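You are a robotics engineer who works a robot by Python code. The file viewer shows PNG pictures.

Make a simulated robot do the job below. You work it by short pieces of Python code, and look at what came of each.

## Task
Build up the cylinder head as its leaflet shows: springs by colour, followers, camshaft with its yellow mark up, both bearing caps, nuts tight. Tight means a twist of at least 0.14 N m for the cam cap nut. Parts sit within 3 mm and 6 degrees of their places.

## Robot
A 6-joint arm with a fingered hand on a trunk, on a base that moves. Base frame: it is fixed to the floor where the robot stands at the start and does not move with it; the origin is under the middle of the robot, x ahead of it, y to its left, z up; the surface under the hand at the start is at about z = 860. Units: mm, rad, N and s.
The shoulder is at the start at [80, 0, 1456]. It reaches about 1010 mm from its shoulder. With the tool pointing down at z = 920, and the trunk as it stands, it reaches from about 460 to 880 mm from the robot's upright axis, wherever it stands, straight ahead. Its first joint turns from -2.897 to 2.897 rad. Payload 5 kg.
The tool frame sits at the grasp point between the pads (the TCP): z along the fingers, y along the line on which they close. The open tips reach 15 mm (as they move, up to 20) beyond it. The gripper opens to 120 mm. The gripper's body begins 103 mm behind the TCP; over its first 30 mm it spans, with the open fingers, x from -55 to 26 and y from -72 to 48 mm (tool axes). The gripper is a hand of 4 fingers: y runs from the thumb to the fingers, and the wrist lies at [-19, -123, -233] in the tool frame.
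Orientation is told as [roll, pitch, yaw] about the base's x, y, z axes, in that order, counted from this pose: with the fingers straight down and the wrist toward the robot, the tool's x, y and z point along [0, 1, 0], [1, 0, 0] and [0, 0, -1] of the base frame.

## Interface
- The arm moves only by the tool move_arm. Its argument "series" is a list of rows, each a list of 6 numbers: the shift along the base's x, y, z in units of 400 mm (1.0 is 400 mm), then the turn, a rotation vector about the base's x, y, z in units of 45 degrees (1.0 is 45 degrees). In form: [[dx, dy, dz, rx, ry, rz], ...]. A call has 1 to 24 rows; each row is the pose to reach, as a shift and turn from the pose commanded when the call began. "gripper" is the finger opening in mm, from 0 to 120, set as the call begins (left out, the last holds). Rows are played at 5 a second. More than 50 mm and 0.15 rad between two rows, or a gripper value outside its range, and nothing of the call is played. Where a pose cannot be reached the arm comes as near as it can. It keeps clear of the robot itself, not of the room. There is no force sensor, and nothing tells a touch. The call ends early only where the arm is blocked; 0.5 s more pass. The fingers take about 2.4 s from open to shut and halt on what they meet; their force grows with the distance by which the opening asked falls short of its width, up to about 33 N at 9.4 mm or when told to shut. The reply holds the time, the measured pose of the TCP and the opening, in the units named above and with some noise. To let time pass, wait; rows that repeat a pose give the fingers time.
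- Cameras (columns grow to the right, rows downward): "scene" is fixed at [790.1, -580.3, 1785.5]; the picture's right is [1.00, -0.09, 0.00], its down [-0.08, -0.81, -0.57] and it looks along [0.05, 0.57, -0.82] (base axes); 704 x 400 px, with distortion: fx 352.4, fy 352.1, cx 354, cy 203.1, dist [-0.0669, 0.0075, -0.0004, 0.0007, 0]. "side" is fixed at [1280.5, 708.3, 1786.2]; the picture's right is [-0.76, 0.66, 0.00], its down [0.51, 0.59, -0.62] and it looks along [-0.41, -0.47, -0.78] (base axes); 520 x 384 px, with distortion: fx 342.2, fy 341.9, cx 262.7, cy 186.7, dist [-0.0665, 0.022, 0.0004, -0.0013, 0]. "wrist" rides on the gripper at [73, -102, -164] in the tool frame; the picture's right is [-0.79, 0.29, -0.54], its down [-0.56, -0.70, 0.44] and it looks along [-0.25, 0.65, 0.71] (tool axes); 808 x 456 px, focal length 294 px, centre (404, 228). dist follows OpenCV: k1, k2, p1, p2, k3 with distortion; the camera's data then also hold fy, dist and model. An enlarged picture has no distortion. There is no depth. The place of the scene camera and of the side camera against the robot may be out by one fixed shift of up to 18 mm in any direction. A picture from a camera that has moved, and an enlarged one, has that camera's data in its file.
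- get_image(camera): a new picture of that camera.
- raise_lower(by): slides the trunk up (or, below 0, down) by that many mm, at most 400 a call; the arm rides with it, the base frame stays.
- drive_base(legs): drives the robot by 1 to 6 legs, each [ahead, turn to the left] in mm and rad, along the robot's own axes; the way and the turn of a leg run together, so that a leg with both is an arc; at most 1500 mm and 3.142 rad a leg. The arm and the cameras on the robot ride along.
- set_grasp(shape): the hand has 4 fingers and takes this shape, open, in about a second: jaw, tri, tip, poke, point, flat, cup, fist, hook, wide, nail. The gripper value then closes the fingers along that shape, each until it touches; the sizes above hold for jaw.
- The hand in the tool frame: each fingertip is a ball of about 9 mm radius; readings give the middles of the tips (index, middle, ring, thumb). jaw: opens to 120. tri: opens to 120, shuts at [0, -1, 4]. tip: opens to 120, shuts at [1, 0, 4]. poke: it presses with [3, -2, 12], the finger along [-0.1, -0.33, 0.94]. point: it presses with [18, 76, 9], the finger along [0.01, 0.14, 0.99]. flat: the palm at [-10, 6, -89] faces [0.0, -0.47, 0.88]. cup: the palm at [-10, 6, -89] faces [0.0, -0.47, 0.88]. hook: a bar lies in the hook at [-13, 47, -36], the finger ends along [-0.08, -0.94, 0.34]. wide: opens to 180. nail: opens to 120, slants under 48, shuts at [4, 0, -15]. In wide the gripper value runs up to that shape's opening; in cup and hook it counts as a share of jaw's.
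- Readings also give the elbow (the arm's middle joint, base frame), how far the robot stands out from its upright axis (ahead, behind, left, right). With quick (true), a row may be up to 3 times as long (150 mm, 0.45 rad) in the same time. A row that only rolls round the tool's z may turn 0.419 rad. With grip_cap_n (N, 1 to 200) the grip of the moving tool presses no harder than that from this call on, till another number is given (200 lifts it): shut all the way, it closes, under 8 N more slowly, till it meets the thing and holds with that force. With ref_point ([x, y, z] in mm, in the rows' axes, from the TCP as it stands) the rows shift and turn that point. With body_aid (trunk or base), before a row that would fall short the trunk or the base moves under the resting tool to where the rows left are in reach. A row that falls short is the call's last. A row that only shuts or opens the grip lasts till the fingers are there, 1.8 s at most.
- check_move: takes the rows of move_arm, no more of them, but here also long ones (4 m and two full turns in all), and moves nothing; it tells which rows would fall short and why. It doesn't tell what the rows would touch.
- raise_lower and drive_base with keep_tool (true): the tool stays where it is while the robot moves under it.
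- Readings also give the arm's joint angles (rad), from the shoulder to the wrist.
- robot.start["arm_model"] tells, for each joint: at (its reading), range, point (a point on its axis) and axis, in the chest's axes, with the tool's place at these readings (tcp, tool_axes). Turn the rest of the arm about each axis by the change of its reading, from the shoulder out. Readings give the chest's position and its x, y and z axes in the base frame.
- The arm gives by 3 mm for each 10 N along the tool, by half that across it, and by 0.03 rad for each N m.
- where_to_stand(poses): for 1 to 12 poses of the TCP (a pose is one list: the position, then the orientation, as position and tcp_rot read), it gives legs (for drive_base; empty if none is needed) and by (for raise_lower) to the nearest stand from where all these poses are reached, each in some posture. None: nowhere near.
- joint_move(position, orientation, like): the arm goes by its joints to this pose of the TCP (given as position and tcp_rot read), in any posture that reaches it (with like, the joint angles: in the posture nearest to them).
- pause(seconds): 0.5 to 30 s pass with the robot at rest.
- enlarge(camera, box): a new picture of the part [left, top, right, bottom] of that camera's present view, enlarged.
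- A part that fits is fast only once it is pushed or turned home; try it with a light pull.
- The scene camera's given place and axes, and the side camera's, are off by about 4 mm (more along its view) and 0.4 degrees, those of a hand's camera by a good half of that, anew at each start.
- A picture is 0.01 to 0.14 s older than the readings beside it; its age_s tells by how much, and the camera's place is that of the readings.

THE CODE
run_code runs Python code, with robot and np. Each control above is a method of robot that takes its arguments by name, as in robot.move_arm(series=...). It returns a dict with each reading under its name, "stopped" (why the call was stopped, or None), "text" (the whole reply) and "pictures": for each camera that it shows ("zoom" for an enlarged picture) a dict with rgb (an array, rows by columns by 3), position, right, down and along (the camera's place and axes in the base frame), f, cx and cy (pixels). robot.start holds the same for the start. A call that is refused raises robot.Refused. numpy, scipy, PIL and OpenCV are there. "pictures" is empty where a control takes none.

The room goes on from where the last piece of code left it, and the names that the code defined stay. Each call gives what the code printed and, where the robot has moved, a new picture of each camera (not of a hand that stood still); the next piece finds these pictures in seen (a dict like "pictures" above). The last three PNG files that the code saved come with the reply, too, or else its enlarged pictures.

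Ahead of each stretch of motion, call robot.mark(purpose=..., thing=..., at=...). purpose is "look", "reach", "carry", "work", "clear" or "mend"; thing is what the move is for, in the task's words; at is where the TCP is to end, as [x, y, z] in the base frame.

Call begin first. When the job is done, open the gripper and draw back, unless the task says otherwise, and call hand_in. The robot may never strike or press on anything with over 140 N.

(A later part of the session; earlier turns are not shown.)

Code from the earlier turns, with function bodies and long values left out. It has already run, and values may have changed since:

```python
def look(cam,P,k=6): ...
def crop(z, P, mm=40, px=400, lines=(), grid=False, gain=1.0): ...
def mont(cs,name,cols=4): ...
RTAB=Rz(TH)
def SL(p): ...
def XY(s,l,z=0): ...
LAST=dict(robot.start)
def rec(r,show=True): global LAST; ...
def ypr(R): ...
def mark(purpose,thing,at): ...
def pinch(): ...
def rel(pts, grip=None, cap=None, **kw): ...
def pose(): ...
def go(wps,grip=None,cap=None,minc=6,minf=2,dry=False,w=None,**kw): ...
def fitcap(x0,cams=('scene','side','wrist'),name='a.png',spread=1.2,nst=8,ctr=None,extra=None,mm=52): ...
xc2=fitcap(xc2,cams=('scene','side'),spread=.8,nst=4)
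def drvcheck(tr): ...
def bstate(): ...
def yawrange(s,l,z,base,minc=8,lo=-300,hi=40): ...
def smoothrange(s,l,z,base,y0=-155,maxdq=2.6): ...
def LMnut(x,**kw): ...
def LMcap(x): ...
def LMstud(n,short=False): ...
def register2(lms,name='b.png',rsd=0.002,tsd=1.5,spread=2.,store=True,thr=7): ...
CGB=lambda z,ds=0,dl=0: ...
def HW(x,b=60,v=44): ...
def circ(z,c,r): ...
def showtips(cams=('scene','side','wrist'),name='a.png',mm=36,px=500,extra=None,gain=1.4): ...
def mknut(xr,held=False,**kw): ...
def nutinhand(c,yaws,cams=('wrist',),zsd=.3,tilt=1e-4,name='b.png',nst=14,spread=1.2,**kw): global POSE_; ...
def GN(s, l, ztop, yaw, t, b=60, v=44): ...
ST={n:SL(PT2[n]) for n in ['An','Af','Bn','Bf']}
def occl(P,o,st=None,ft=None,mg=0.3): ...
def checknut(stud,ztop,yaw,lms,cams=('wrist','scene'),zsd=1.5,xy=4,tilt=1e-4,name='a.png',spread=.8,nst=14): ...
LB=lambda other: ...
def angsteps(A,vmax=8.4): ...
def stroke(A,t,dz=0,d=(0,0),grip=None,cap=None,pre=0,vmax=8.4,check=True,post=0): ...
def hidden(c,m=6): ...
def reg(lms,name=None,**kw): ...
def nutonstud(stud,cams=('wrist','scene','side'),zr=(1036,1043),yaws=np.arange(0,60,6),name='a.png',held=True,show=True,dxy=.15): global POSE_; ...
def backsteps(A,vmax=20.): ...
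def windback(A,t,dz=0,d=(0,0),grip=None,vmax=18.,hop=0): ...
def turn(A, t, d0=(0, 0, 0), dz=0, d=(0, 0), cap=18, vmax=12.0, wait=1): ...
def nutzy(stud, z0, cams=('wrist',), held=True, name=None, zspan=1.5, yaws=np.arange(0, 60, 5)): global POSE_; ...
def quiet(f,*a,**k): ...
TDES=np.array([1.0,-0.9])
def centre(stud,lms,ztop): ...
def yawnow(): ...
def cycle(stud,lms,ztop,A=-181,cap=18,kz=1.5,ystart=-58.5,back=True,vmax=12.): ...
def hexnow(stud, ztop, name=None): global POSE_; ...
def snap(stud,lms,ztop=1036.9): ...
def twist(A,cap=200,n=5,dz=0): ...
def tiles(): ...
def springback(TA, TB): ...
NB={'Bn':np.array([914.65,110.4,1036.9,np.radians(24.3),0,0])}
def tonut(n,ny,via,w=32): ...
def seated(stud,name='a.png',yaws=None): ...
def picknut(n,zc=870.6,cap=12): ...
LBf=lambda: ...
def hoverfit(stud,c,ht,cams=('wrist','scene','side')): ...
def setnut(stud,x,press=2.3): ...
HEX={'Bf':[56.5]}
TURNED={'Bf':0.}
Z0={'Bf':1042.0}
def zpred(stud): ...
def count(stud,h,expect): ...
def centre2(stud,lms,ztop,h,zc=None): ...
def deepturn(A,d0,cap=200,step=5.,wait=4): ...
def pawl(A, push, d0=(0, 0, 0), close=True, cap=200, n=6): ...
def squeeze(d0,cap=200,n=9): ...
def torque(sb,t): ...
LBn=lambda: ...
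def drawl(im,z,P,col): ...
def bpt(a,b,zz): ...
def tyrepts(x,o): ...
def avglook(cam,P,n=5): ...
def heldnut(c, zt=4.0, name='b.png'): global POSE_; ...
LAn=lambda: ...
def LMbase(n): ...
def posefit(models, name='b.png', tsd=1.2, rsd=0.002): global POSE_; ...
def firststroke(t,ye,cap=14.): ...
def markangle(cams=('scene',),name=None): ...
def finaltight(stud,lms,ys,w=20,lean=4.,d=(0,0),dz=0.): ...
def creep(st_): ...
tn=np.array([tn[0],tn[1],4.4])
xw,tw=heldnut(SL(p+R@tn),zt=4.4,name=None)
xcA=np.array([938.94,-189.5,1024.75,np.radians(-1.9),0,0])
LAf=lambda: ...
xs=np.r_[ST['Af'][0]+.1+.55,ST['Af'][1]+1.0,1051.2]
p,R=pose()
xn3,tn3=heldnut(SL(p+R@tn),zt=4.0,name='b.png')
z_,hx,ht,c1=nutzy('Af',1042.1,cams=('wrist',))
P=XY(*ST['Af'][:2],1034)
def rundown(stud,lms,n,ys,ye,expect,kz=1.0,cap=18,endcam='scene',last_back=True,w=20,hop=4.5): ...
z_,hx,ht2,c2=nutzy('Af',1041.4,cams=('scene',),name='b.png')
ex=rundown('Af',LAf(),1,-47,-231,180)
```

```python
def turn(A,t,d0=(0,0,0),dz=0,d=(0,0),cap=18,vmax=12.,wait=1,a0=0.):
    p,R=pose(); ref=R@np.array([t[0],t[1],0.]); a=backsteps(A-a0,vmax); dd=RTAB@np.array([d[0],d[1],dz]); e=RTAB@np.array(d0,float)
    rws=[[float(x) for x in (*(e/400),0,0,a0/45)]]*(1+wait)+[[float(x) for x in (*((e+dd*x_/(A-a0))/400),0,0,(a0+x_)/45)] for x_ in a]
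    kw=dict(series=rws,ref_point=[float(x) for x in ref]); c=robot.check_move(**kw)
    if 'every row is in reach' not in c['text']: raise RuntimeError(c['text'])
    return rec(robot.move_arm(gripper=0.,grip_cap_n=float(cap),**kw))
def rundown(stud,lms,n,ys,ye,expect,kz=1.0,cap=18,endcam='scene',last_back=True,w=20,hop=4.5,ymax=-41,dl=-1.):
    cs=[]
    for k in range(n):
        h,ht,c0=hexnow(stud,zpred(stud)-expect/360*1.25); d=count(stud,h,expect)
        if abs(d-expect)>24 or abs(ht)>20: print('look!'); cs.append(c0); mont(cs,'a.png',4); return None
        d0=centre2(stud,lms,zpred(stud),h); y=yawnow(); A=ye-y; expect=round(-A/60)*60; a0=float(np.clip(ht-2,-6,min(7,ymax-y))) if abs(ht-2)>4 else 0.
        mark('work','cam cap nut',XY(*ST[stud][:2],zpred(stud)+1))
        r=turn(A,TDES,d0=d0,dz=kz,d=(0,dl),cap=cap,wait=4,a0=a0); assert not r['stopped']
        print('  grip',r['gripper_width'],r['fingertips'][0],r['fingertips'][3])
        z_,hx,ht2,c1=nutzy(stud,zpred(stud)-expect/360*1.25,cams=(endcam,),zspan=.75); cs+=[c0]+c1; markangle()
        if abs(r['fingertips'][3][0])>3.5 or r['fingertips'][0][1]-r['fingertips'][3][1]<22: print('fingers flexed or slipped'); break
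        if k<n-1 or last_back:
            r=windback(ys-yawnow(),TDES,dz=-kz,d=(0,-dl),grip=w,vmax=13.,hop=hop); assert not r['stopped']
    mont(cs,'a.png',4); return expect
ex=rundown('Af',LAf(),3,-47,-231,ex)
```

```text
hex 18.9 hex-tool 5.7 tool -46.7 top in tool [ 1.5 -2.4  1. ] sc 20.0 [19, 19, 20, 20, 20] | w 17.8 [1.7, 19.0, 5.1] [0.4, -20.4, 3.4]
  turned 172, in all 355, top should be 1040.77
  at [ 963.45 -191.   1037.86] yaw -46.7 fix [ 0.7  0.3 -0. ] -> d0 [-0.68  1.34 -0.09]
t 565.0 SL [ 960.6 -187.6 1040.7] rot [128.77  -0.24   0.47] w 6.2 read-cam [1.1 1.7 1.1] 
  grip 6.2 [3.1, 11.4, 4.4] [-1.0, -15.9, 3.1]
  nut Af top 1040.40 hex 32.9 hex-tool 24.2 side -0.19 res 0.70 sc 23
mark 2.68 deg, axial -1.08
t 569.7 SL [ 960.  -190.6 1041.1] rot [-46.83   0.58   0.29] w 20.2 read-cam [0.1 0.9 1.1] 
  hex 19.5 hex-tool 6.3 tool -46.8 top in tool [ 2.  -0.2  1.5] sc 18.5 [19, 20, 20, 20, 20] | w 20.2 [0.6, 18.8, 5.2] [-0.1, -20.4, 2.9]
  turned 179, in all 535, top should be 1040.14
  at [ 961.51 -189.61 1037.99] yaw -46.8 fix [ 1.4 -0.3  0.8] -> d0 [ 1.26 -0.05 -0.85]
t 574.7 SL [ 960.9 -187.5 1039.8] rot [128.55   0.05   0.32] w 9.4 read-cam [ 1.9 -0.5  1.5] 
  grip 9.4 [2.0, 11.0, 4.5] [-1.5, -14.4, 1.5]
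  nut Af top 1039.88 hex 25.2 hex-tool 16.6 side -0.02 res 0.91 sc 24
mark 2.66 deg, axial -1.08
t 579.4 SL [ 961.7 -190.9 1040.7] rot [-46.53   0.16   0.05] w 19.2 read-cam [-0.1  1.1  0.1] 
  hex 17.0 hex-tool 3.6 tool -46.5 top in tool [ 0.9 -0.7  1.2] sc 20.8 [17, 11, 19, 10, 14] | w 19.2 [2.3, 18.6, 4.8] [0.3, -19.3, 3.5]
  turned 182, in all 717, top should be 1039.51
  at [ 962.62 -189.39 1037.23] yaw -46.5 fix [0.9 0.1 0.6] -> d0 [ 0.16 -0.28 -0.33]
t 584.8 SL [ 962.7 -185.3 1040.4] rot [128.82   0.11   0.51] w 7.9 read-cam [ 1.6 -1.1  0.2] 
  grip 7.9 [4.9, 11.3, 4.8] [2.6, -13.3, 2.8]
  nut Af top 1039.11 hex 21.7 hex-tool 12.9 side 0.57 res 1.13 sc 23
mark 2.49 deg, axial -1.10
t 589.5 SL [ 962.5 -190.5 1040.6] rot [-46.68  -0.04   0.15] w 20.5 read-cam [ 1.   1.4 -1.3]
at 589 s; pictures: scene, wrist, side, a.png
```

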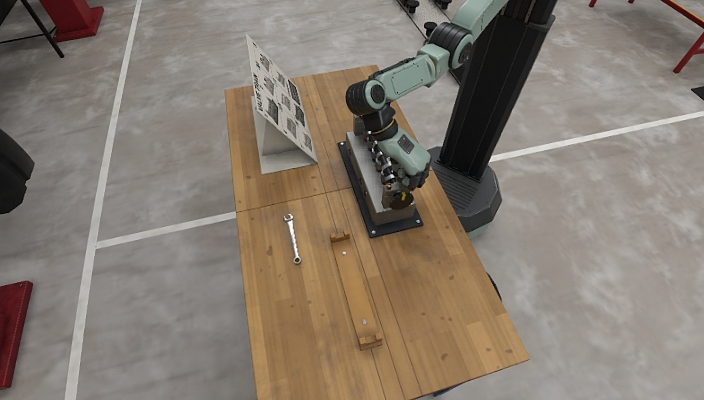

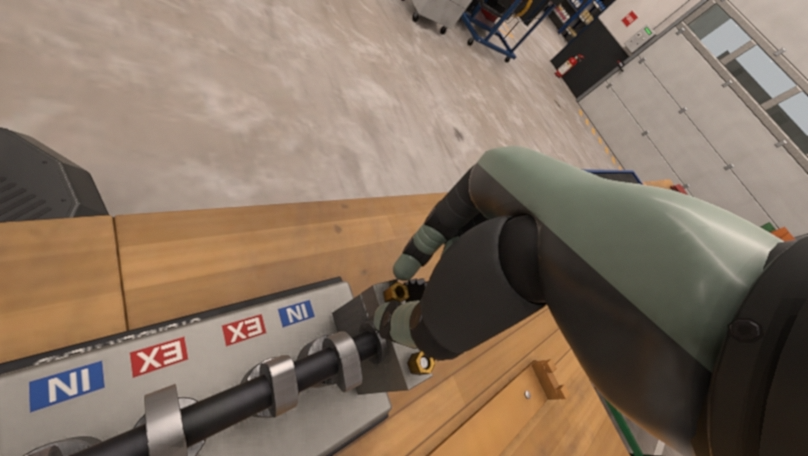

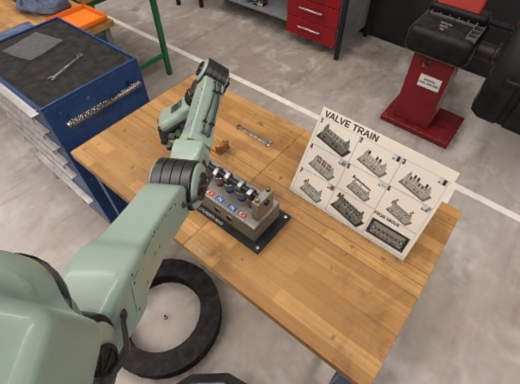

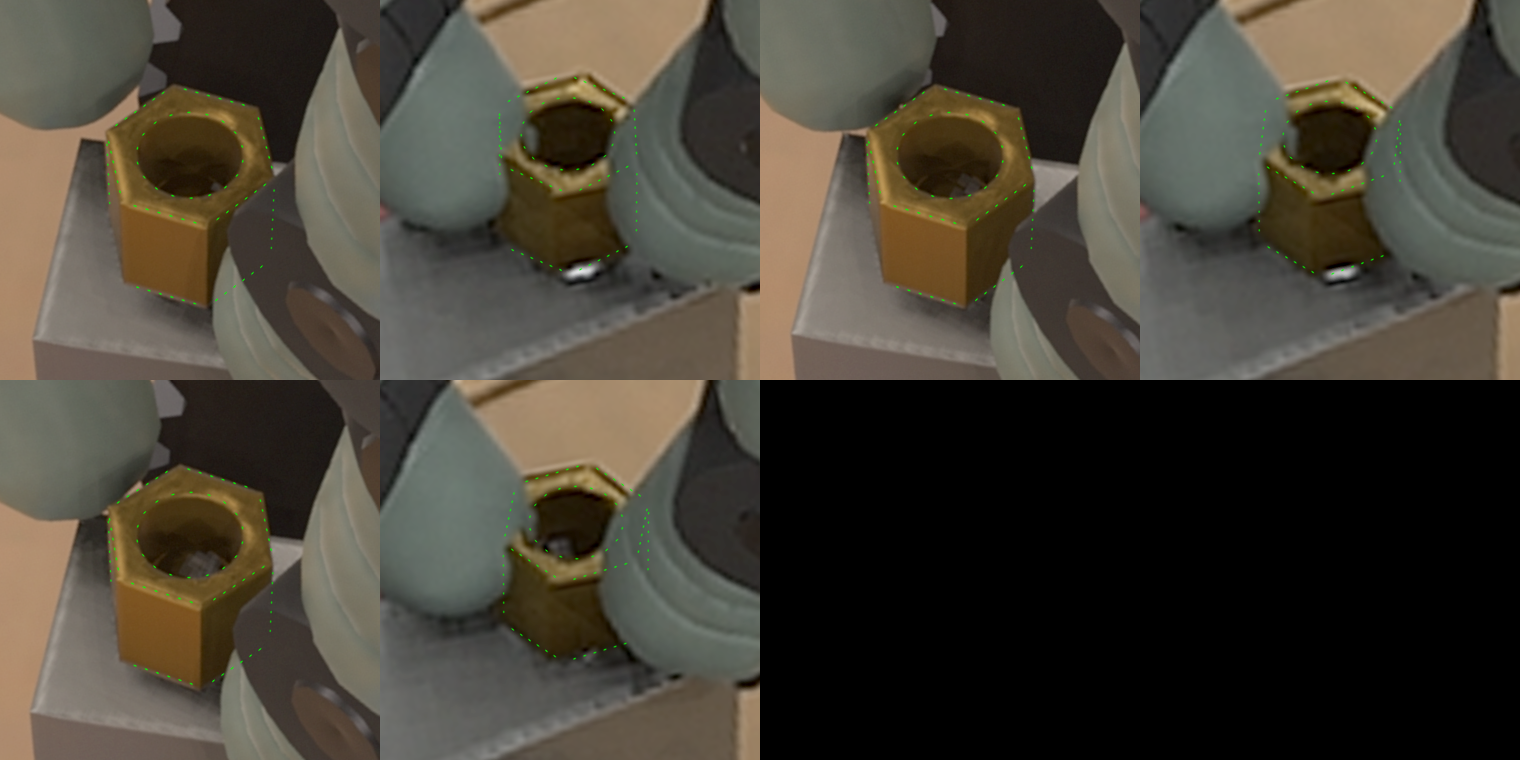

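```python
ex=rundown('Af',LAf(),2,-47,-231,ex,cap=14,kz=.6,dl=-1.3)
```

```text
hex 17.2 hex-tool 3.9 tool -46.7 top in tool [-0.3 -1.2  1.7] sc 19.0 [17, 16, 15, 17, 16] | w 20.5 [1.6, 19.2, 4.9] [-0.3, -20.9, 3.2]
  turned 180, in all 897, top should be 1038.89
  at [ 963.83 -189.21 1036.61] yaw -46.7 fix [ 1.2 -0.1  0. ] -> d0 [-1.05 -0.46  0.29]
t 594.3 SL [ 961.4 -187.4 1041.1] rot [128.32   0.28   0.56] w 9.6 read-cam [ 3.   1.  -0.6] 
  grip 9.6 [3.3, 12.4, 5.7] [1.0, -14.2, 3.0]
  nut Af top 1038.38 hex 16.7 hex-tool 8.4 side 0.57 res 0.79 sc 26
mark 3.14 deg, axial -1.06
t 599.0 SL [ 962.6 -190.7 1042. ] rot [-46.38   0.21   0.14] w 21.3 read-cam [-0.7 -0.2 -0. ] 
  hex 13.6 hex-tool -0.1 tool -46.4 top in tool [ 0.8 -1.   4. ] sc 20.6 [14, 15, 15, 16, 16] | w 21.3 [2.6, 19.1, 5.2] [0.3, -20.7, 3.1]
  turned 184, in all 1080, top should be 1038.25
  at [ 962.99 -189.87 1038.16] yaw -46.4 fix [ 0.4 -0.5  0.1] -> d0 [-0.21  0.21 -1.26]
t 603.9 SL [ 960.4 -187.6 1040.6] rot [128.44  -0.08   0.53] w 7.1 read-cam [ 2.6  1.5 -0.7] 
  grip 7.1 [2.7, 11.0, 5.5] [0.1, -15.2, 2.9]
  nut Af top 1037.85 hex 20.8 hex-tool 12.3 side 0.33 res 0.71 sc 26
mark 2.66 deg, axial -1.08
t 608.5 SL [ 961.7 -191.4 1038.9] rot [-46.58   0.12   0.03] w 19.4 read-cam [0.8 1.2 0.1]
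at 609 s; pictures: scene, wrist, side, a.png
```

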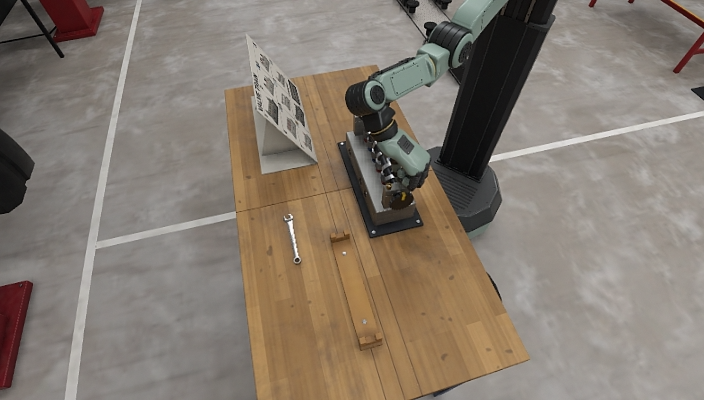

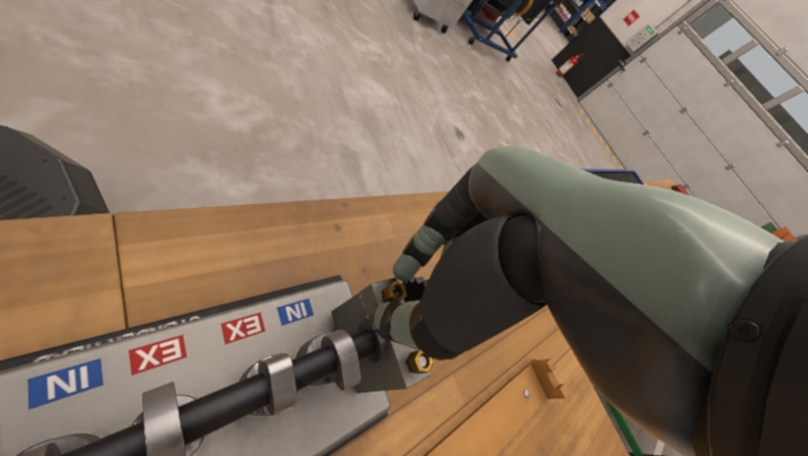

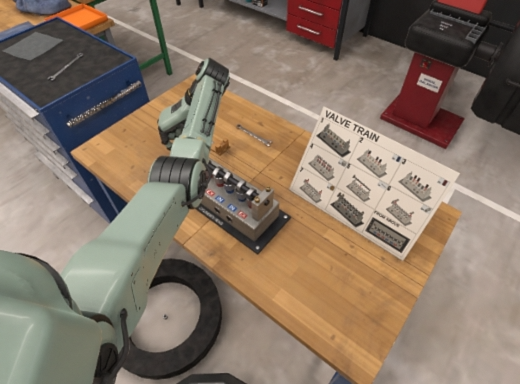

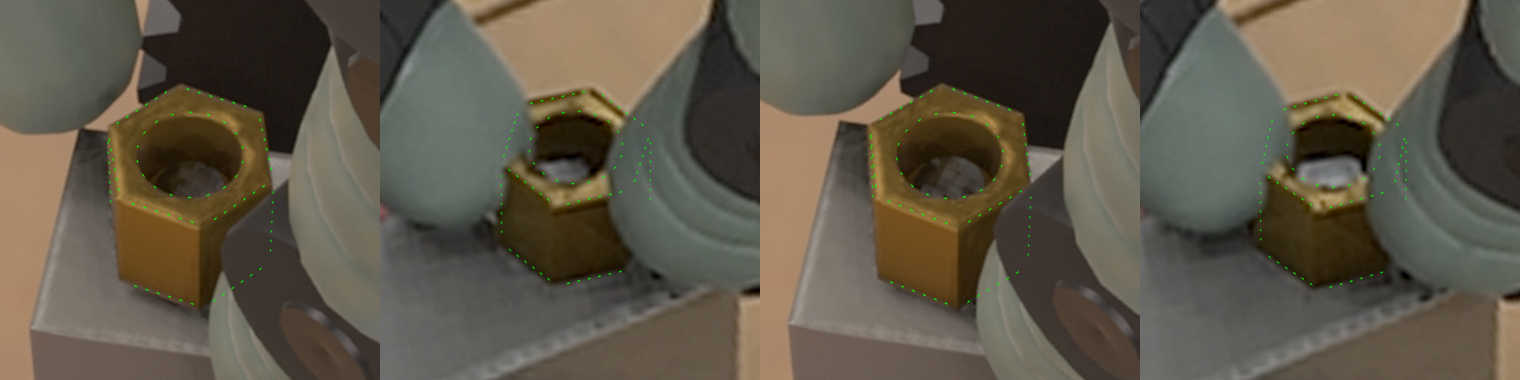

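```python
print(LAST['time'],LAST['gripper_width'],round(yawnow(),1))
h,ht,c0=hexnow('Af',zpred('Af')-.625); count('Af',h,180)
d0=centre2('Af',LAf(),zpred('Af'),h); y=yawnow(); a0=float(np.clip(ht+2,0,-41-y))
mark('work','cam cap nut',XY(*ST['Af'][:2],1040))
r=turn(-232-y,TDES,d0=d0,dz=.5,d=(0,-1.3),cap=12,wait=4,a0=a0)
print(r['gripper_width'],r['fingertips'][0],r['fingertips'][3])
z_,hx,ht2,c1=nutzy('Af',1037.0,cams=('scene',),zspan=.75); markangle(); mont([c0]+c1,'a.png')
```

```text
608.5 19.4 -46.6
  hex 19.1 hex-tool 5.7 tool -46.6 top in tool [ 1.4 -1.5  1.7] sc 18.9 [19, 18, 19, 18, 19] | w 19.4 [2.0, 19.1, 4.9] [-0.3, -19.5, 3.9]
  turned 174, in all 1255, top should be 1037.64
  at [ 962.74 -190.06 1035.79] yaw -46.6 fix [1.  0.  0.8] -> d0 [0.03 0.4  1.11]
t 613.5 SL [ 960.9 -186.5 1043. ] rot [127.7    0.04   0.62] w 4.7 read-cam [ 1.9 -0.7 -2.1] 
4.7 [1.9, 11.3, 4.8] [-0.8, -14.8, 3.9]
  nut Af top 1036.89 hex 13.1 hex-tool 5.4 side 0.61 res 0.89 sc 25
mark 2.71 deg, axial -1.08
at 613 s; pictures: scene, wrist, side, a.png
```

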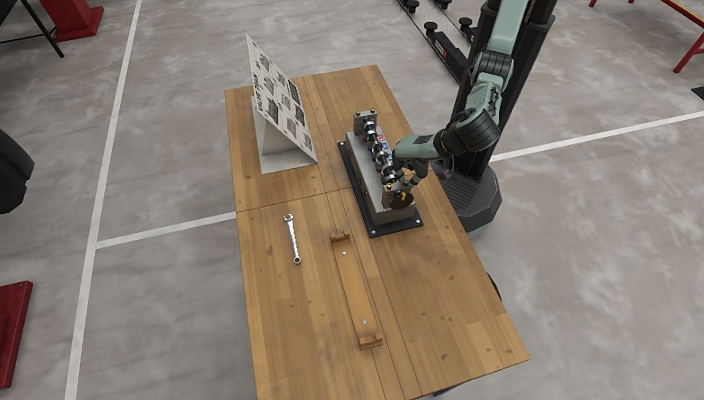

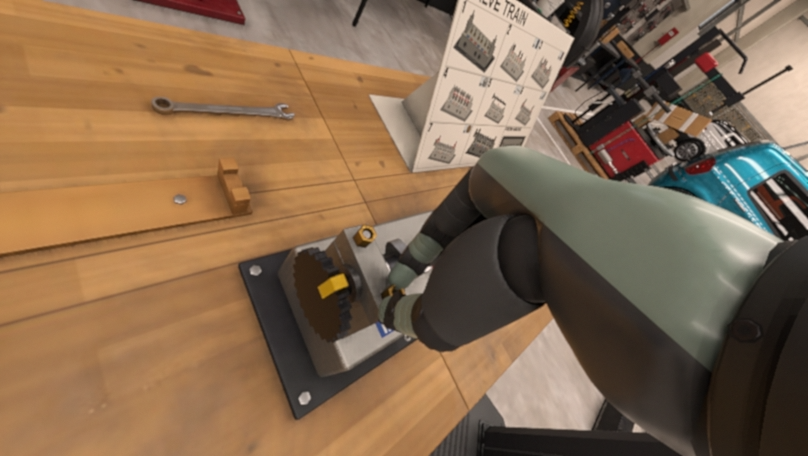

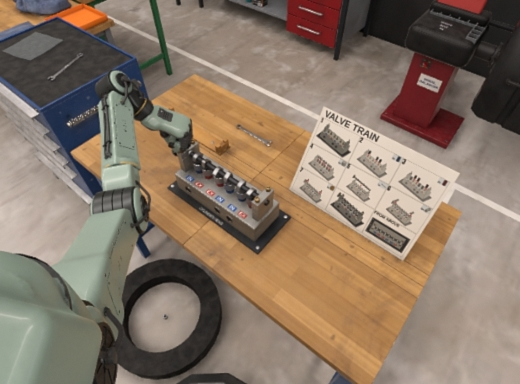

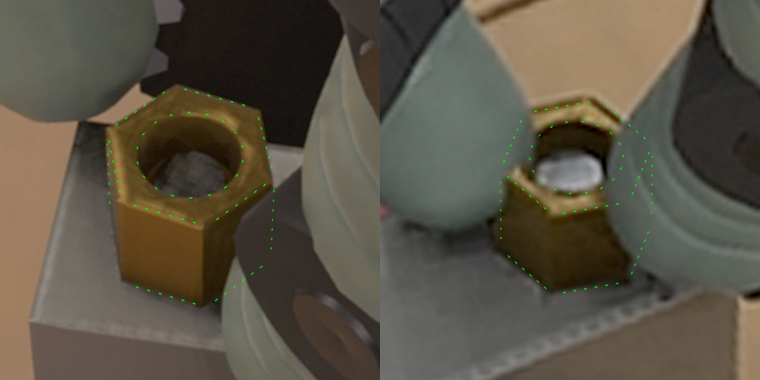

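```python
r=windback(-57-yawnow(),TDES,dz=-2.0,d=(0,1.),grip=20,vmax=13.,hop=5.)
h,ht,c0=hexnow('Af',1036.95); count('Af',h,180); d0=centre2('Af',LAf(),1036.9,h,zc=1034.8); markangle()
assert -6<ht<15
squeeze(d0,cap=26,n=7)
r=twist(-36,cap=200,n=7,dz=0)
s1=snap('Af',LAf()); mont([c0]+s1['cs'],'a.png',4)
```

```text
t 618.1 SL [ 961.1 -191.  1038.5] rot [-56.85   0.33   0.03] w 19.4 read-cam [-0.  -0.1  0.3] 
  hex 15.8 hex-tool 12.6 tool -56.9 top in tool [ 1.5 -1.2  1.9] sc 20.6 [16, 16, 15, 15, 19] | w 19.4 [0.7, 19.7, 5.1] [-0.1, -21.2, 3.7]
  turned 183, in all 1438, top should be 1037.01
  at [ 962.62 -190.29 1035.09] yaw -56.8 fix [ 1.2 -0.5  0.5] -> d0 [ 0.16  0.62 -0.29]
mark 3.10 deg, axial -0.86
t 620.1 SL [ 972.  -187.6 1036.8] rot [-56.42   0.28   1.3 ] w 5.0 read-cam [0.2 3.2 0.4] 
pinch [ 971.62 -186.03 1032.81] [4.6, 6.1, 4.0] [4.4, -9.3, 3.0]
t 622.0 SL [ 974.6 -188.7 1037. ] rot [-92.21   0.79   1.53] w 4.2 read-cam [ 1.3  0.6 -0.9] 
  centre-stud [12.74 -2.51 -0.77] ypr [-92.19   0.72   1.5 ]
  hex 11.2 hex-tool -16.7 tool -92.2 top in tool [-7.  -3.2  5.5] sc 30.0 [11, 49, 49, 48, 41] | w 4.2 [5.4, 4.0, 2.8] [0.5, -7.7, 1.2]
at 622 s; pictures: scene, wrist, side, a.png
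```

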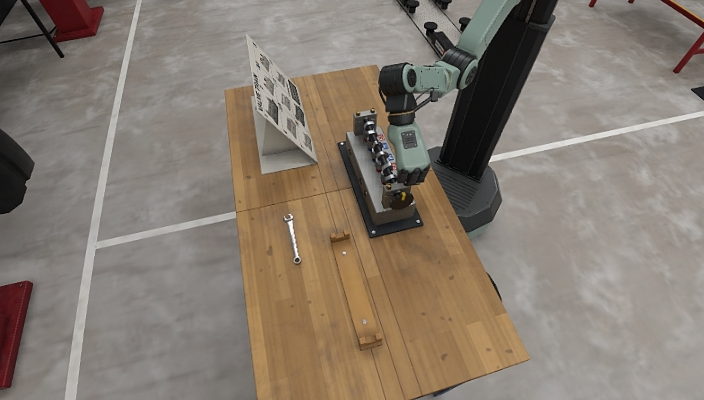

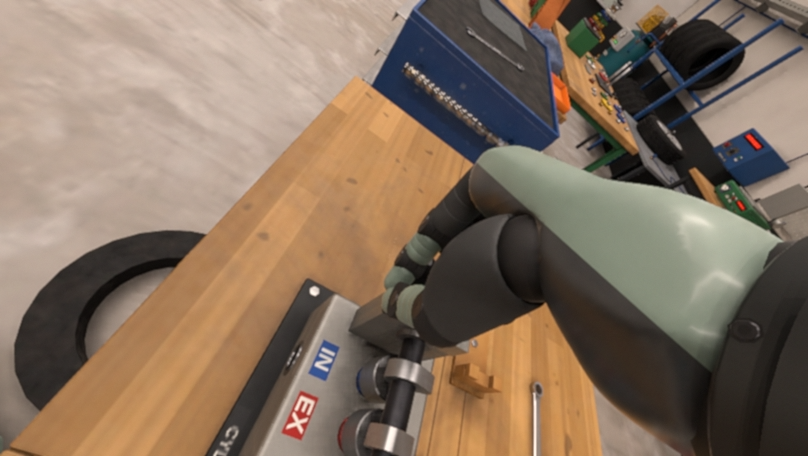

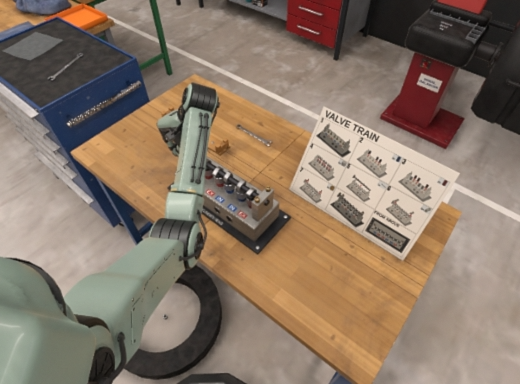

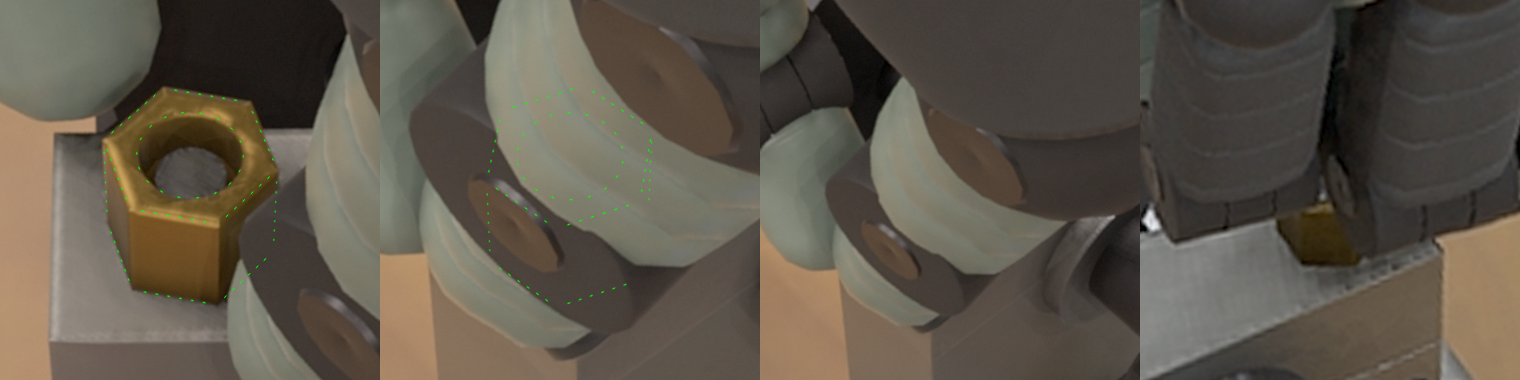

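```python
mark('mend','cam cap nut',XY(*ST['Af'][:2],1039))
r=rel([(7,-.5,0),(14.5,-1,0)])
r=rel([(0,0,0)],grip=22)
f=register2(LAf(),name='b.png',tsd=1.2,rsd=.002); p,R=pose(); c=SL(p+R@np.array([*TDES,4.])); print(c,ypr(R))
z_,hx,ht2,c1=nutzy('Af',1036.9,cams=('scene',)); z_,hx,ht2,c2=nutzy('Af',1036.9,cams=('wrist',)); markangle()
P=XY(*ST['Af'][:2],1034); mont(c1+c2+[crop(look('wrist',P,3),P,45,380,gain=1.5),crop(look('side',P,6),P,45,380,gain=1.5)],'a.png')
```

```text
t 622.8 SL [ 977.6 -191.9 1037.9] rot [-92.95   0.36   0.65] w 1.4 read-cam [-0.3  2.7 -0.1] 
pinch [ 978.2  -190.42 1033.87] [2.9, 4.2, 4.2] [-0.2, -10.2, 3.1]
t 623.6 SL [ 974.9 -191.9 1039. ] rot [-92.91   0.44   0.17] w 21.4 read-cam [ 0.4  1.  -1.6] 
pinch [ 975.5  -190.44 1035.03] [0.2, 20.7, 5.3] [-0.4, -20.8, 3.3]
  lm [ 939. -190. 1015.] off [1.21 0.45] sc 6.4 dist 241
  lm [ 915. -190. 1031.] off [-1.83  3.55] sc 0.7 dist 241
view fix SL [1.  0.  0.6] deg [0. 0. 0.] res []
[ 976.96702324 -191.06214568 1035.62286601] [-92.91344466   0.43729754   0.16574379]
  nut Af top 1036.92 hex 7.3 hex-tool -19.8 side 0.88 res 0.50 sc 25
  nut Af top 1036.76 hex 59.4 hex-tool -27.7 side -0.34 res 0.69 sc 20
mark 1.82 deg, axial -1.23
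at 624 s; pictures: scene, wrist, side, b.png, a.png
```

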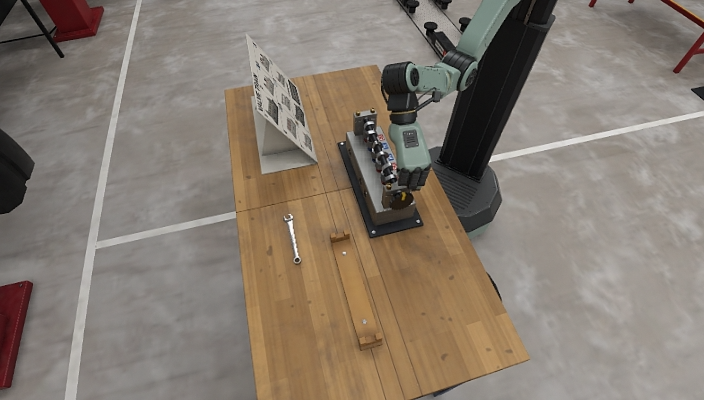

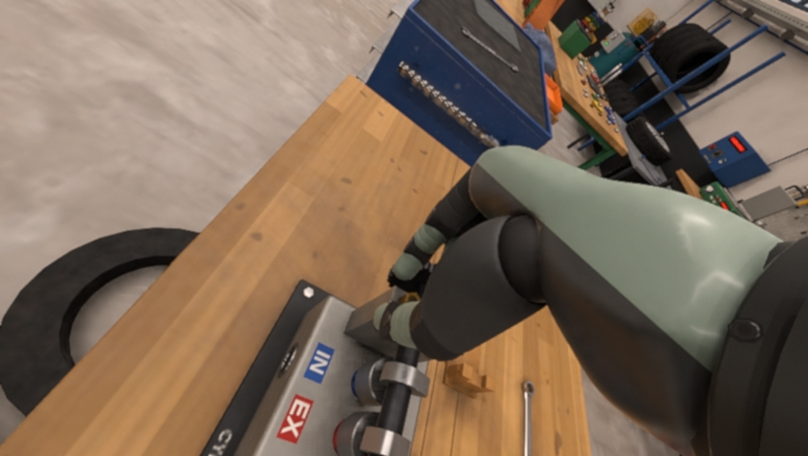

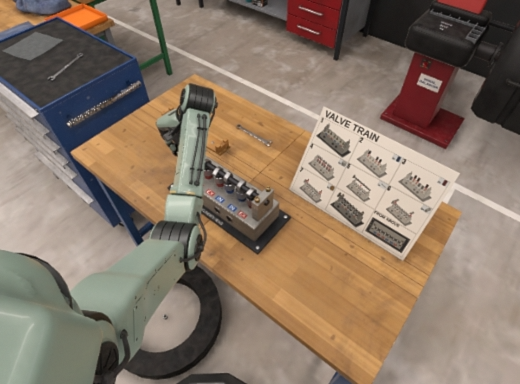

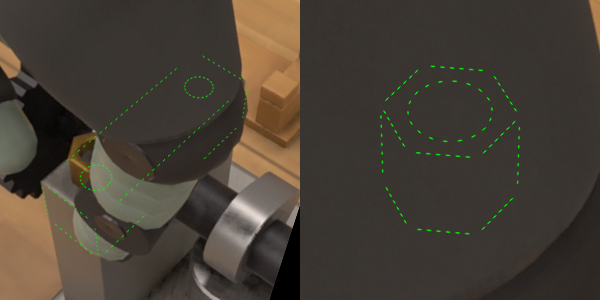

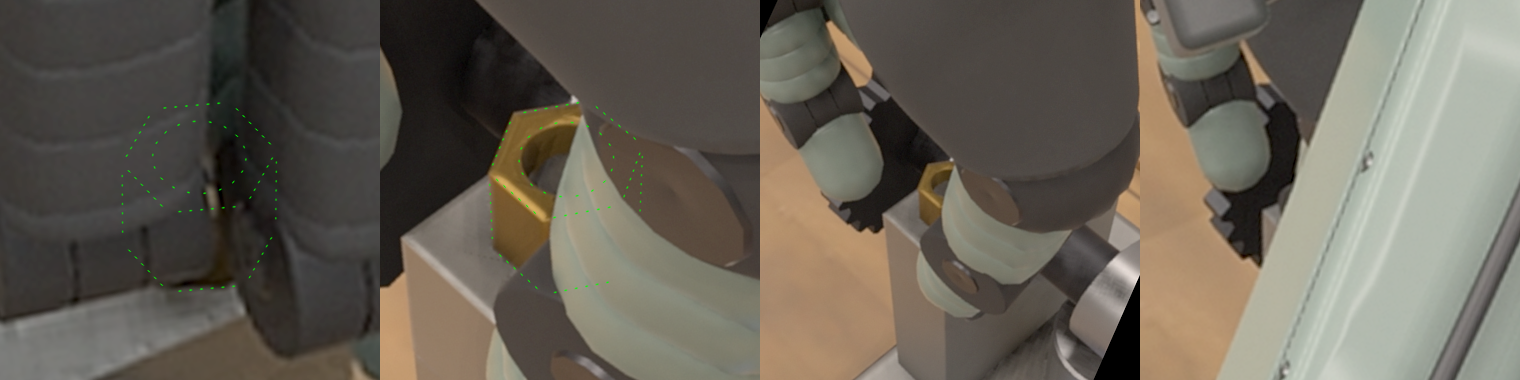

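```python
t4=(*TDES,4.); sA=ST['Af']
wps=[GN(sA[0]+1.5,sA[1]+.3,1036,-88,t4,b=4,v=8),GN(sA[0]+.1,sA[1]+.4,1035.6,-63,t4,v=8)]
go(wps,w=22,minf=-9)
h,ht,c0=hexnow('Af',1036.85); d0=centre2('Af',LAf(),1036.85,h,zc=1035.1); markangle()
mont([c0],'a.png'); print(d0)
```

```text
7 rows clear [131, 129, 128, 128, 130, 133, 134] max dq [0.01 0.04 0.   0.09 0.04 0.03 0.12]
fingers clear [8, 7, 7, 7, 7, 7, 7]
t 625.3 SL [ 962.7 -190.3 1036.9] rot [-62.92  -0.2    0.24] w 21.4 read-cam [-1.1  1.2  0.4] 
pinch [ 962.44 -188.7  1032.85]
  hex 57.3 hex-tool 0.3 tool -62.9 top in tool [ 1.  -1.3  0.8] sc 21.9 [57, 58, 59, 1, 58] | w 21.4 [1.4, 19.9, 4.6] [-0.4, -20.8, 3.3]
  at [ 962.99 -189.82 1033.98] yaw -62.9 fix [-0.  -0.7  1. ] -> d0 [-0.21  0.15  1.12]
mark 3.09 deg, axial -0.86
[-0.20867023  0.15183929  1.11834667]
at 625 s; pictures: scene, wrist, side, a.png
```

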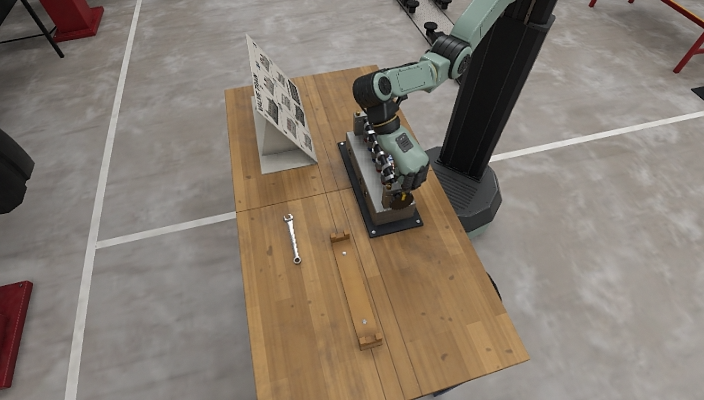

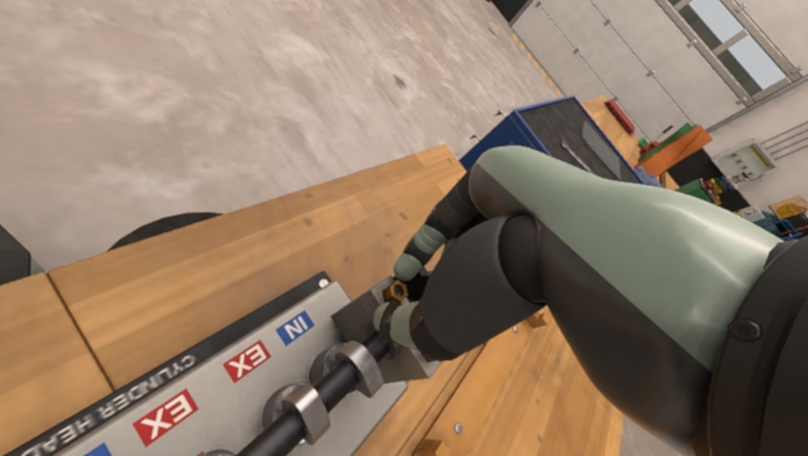

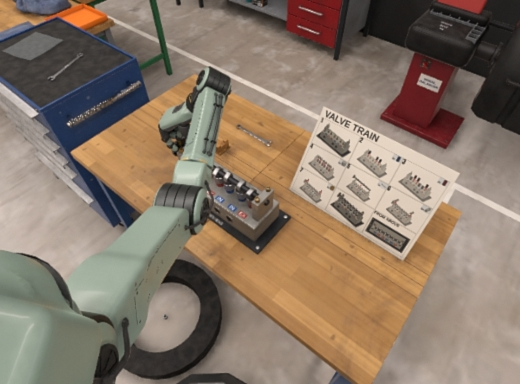

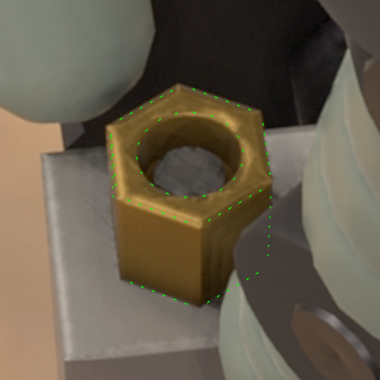

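```python
print(d0, yawnow(), pinch())
```

```text
[-0.20867023  0.15183929  1.11834667] -62.93263874557711 [ 962.26752696 -189.5091377  1033.97778356]
at 625 s; pictures: none, as the robot has not moved
```

```python
mark('work','cam cap nut',XY(*ST['Af'][:2],1038))
r=squeeze(d0,cap=12,n=7)
s1=snap('Af',LAf()); mont(s1['cs'],'a.png',3)
```

```text
t 627.2 SL [ 962.2 -189.3 1040.1] rot [-63.09  -0.29   0.16] w 5.2 read-cam [-0.5  0.1 -0.9] 
pinch [ 962.01 -187.78 1036.11] [2.2, 12.3, 5.2] [0.0, -14.3, 3.6]
  centre-stud [0.51 1.29 0.13] ypr [-63.09  -0.29   0.15]
  hex 55.4 hex-tool -1.5 tool -63.1 top in tool [0.2 0.2 4.1] sc 21.0 [55, 55, 55, 55, 55] | w 5.2 [2.2, 12.3, 5.2] [0.0, -14.3, 3.6]
at 627 s; pictures: scene, wrist, side, a.png
```

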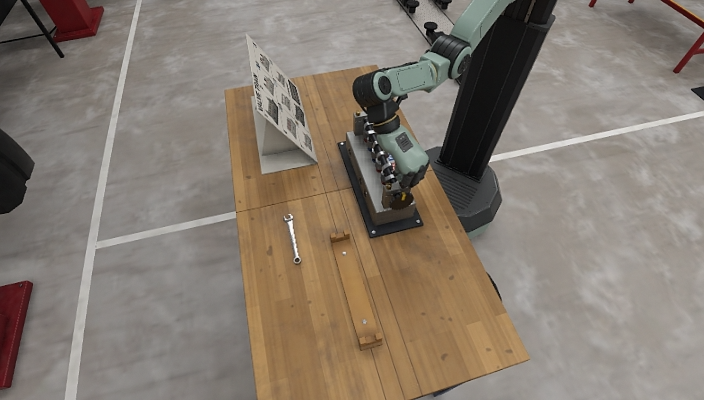

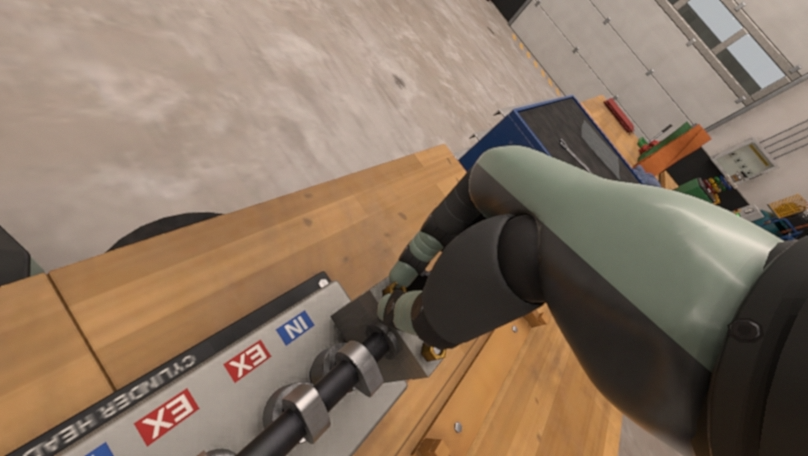

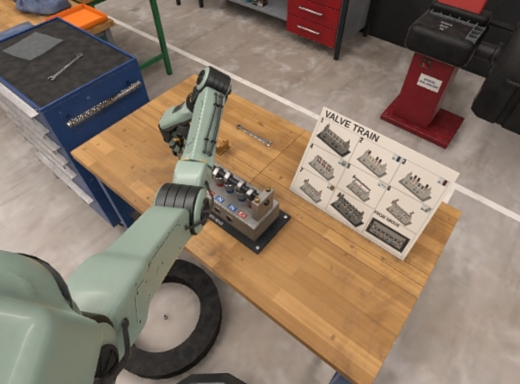

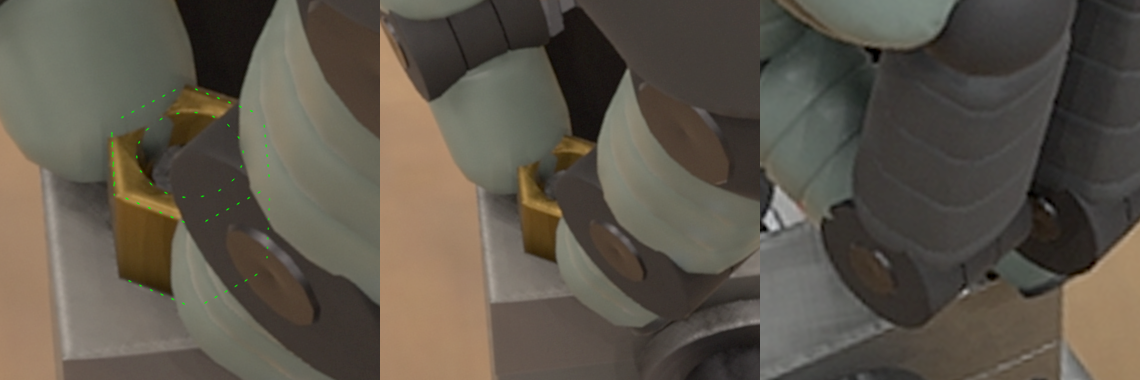

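```python
r=squeeze((0,0,0),cap=200,n=3)
s1=snap('Af',LAf()); mont(s1['cs'],'a.png',3)
```

```text
t 627.9 SL [ 961.8 -190.1 1039.4] rot [-63.18  -0.43   0.1 ] w 4.6 read-cam [-0.5  0.9 -0.4] 
pinch [ 961.59 -188.55 1035.44] [2.0, 12.1, 5.1] [-0.2, -13.3, 2.4]
  centre-stud [ 0.2   0.8  -0.76] ypr [-63.18  -0.43   0.1 ]
  hex 55.7 hex-tool -1.2 tool -63.2 top in tool [ 0.8 -0.1  3.3] sc 20.0 [56, 55, 56, 55, 55] | w 4.6 [2.0, 12.1, 5.1] [-0.2, -13.3, 2.4]
at 628 s; pictures: scene, wrist, side, a.png
```

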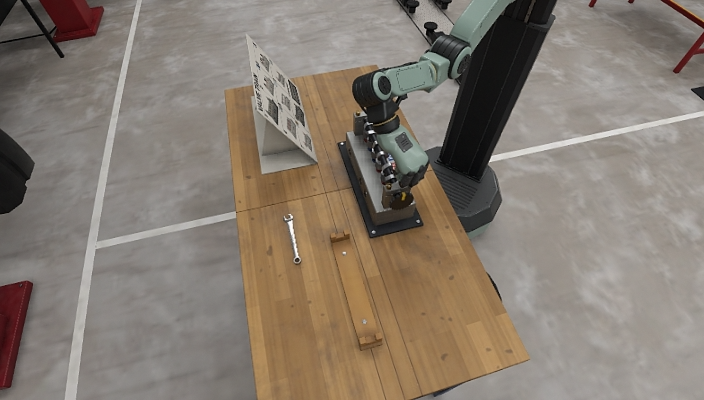

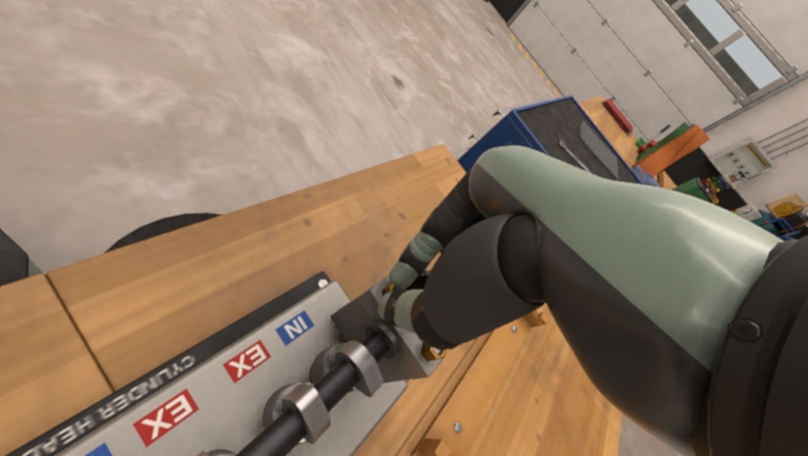

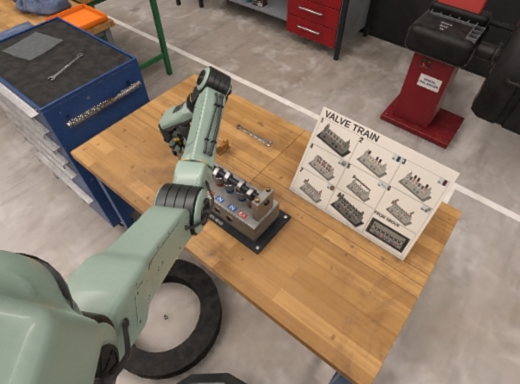

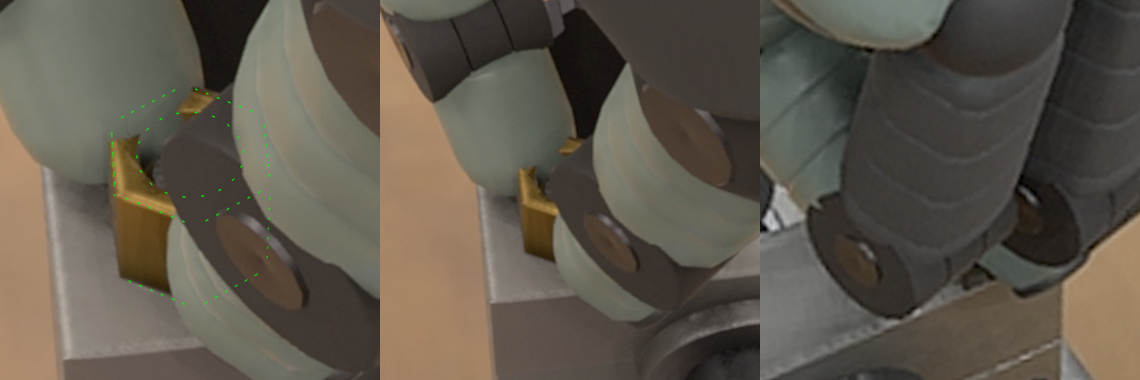

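```python
r=twist(-26,n=6,dz=.2)
s1=snap('Af',LAf()); mont(s1['cs'],'a.png',3)
```

```text
t 629.5 SL [ 961.3 -190.8 1039.3] rot [-88.63  -0.22   0.02] w 4.0 read-cam [1.5 3.  0.1] 
  centre-stud [ 1.34 -0.84 -1.04] ypr [-88.62  -0.22   0.03]
  hex 48.4 hex-tool 17.0 tool -88.6 top in tool [-0.  -0.5  2.3] sc 17.9 [48, 53, 52, 27, 51] | w 4.0 [3.2, 11.8, 5.0] [-3.2, -11.7, 3.2]
at 630 s; pictures: scene, wrist, side, a.png
```

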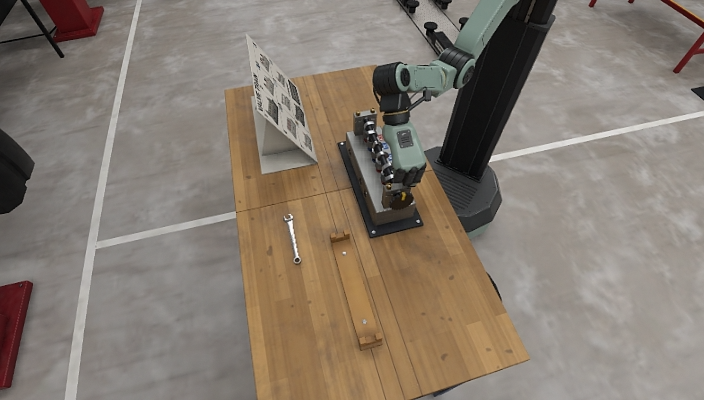

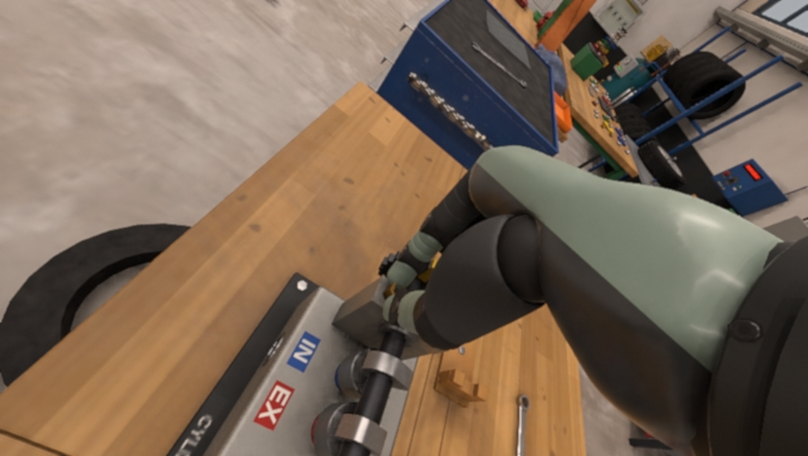

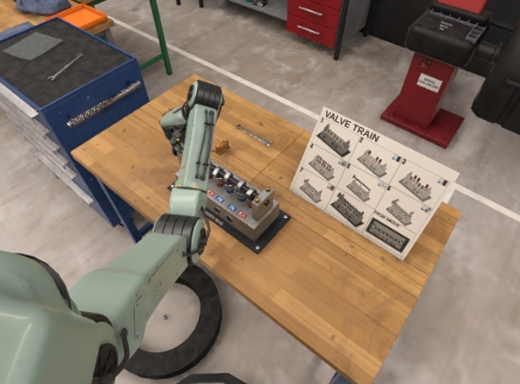

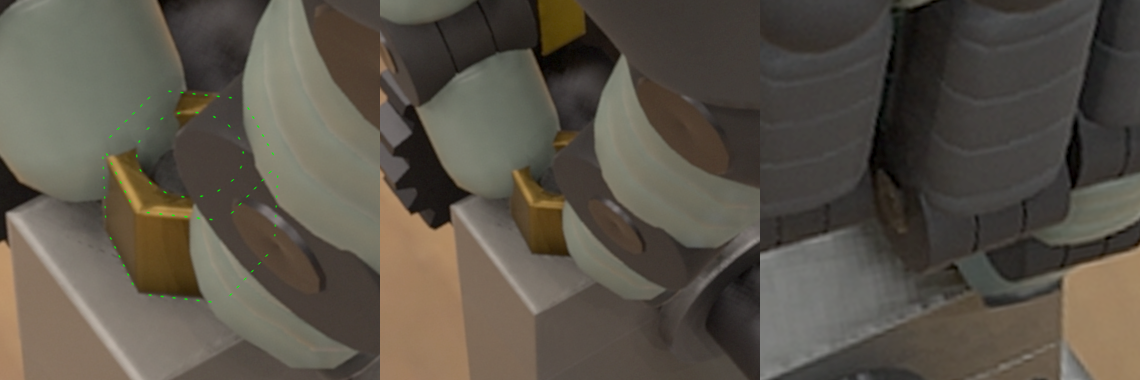

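```python
pawl.stud='Af'
r=pawl(-6,4,close=False,n=4)
s2=snap('Af',LAf()); mont(s2['cs'],'a.png',3); TL=tiles()
```

```text
t 630.6 SL [ 960.4 -190.3 1038.3] rot [-94.72  -0.2    0.09] w 3.9 read-cam [0.7 2.2 1.1] 
  centre-stud [-0.4  -0.64 -1.43] ypr [-94.72  -0.22   0.09]
  hex 40.3 hex-tool 15.0 tool -94.7 top in tool [ 1.9 -0.8  2.3] sc 19.6 [40, 40, 39, 40, 41] | w 3.9 [3.2, 11.8, 5.0] [-0.6, -12.8, 3.5]
at 631 s; pictures: scene, wrist, side, a.png
```

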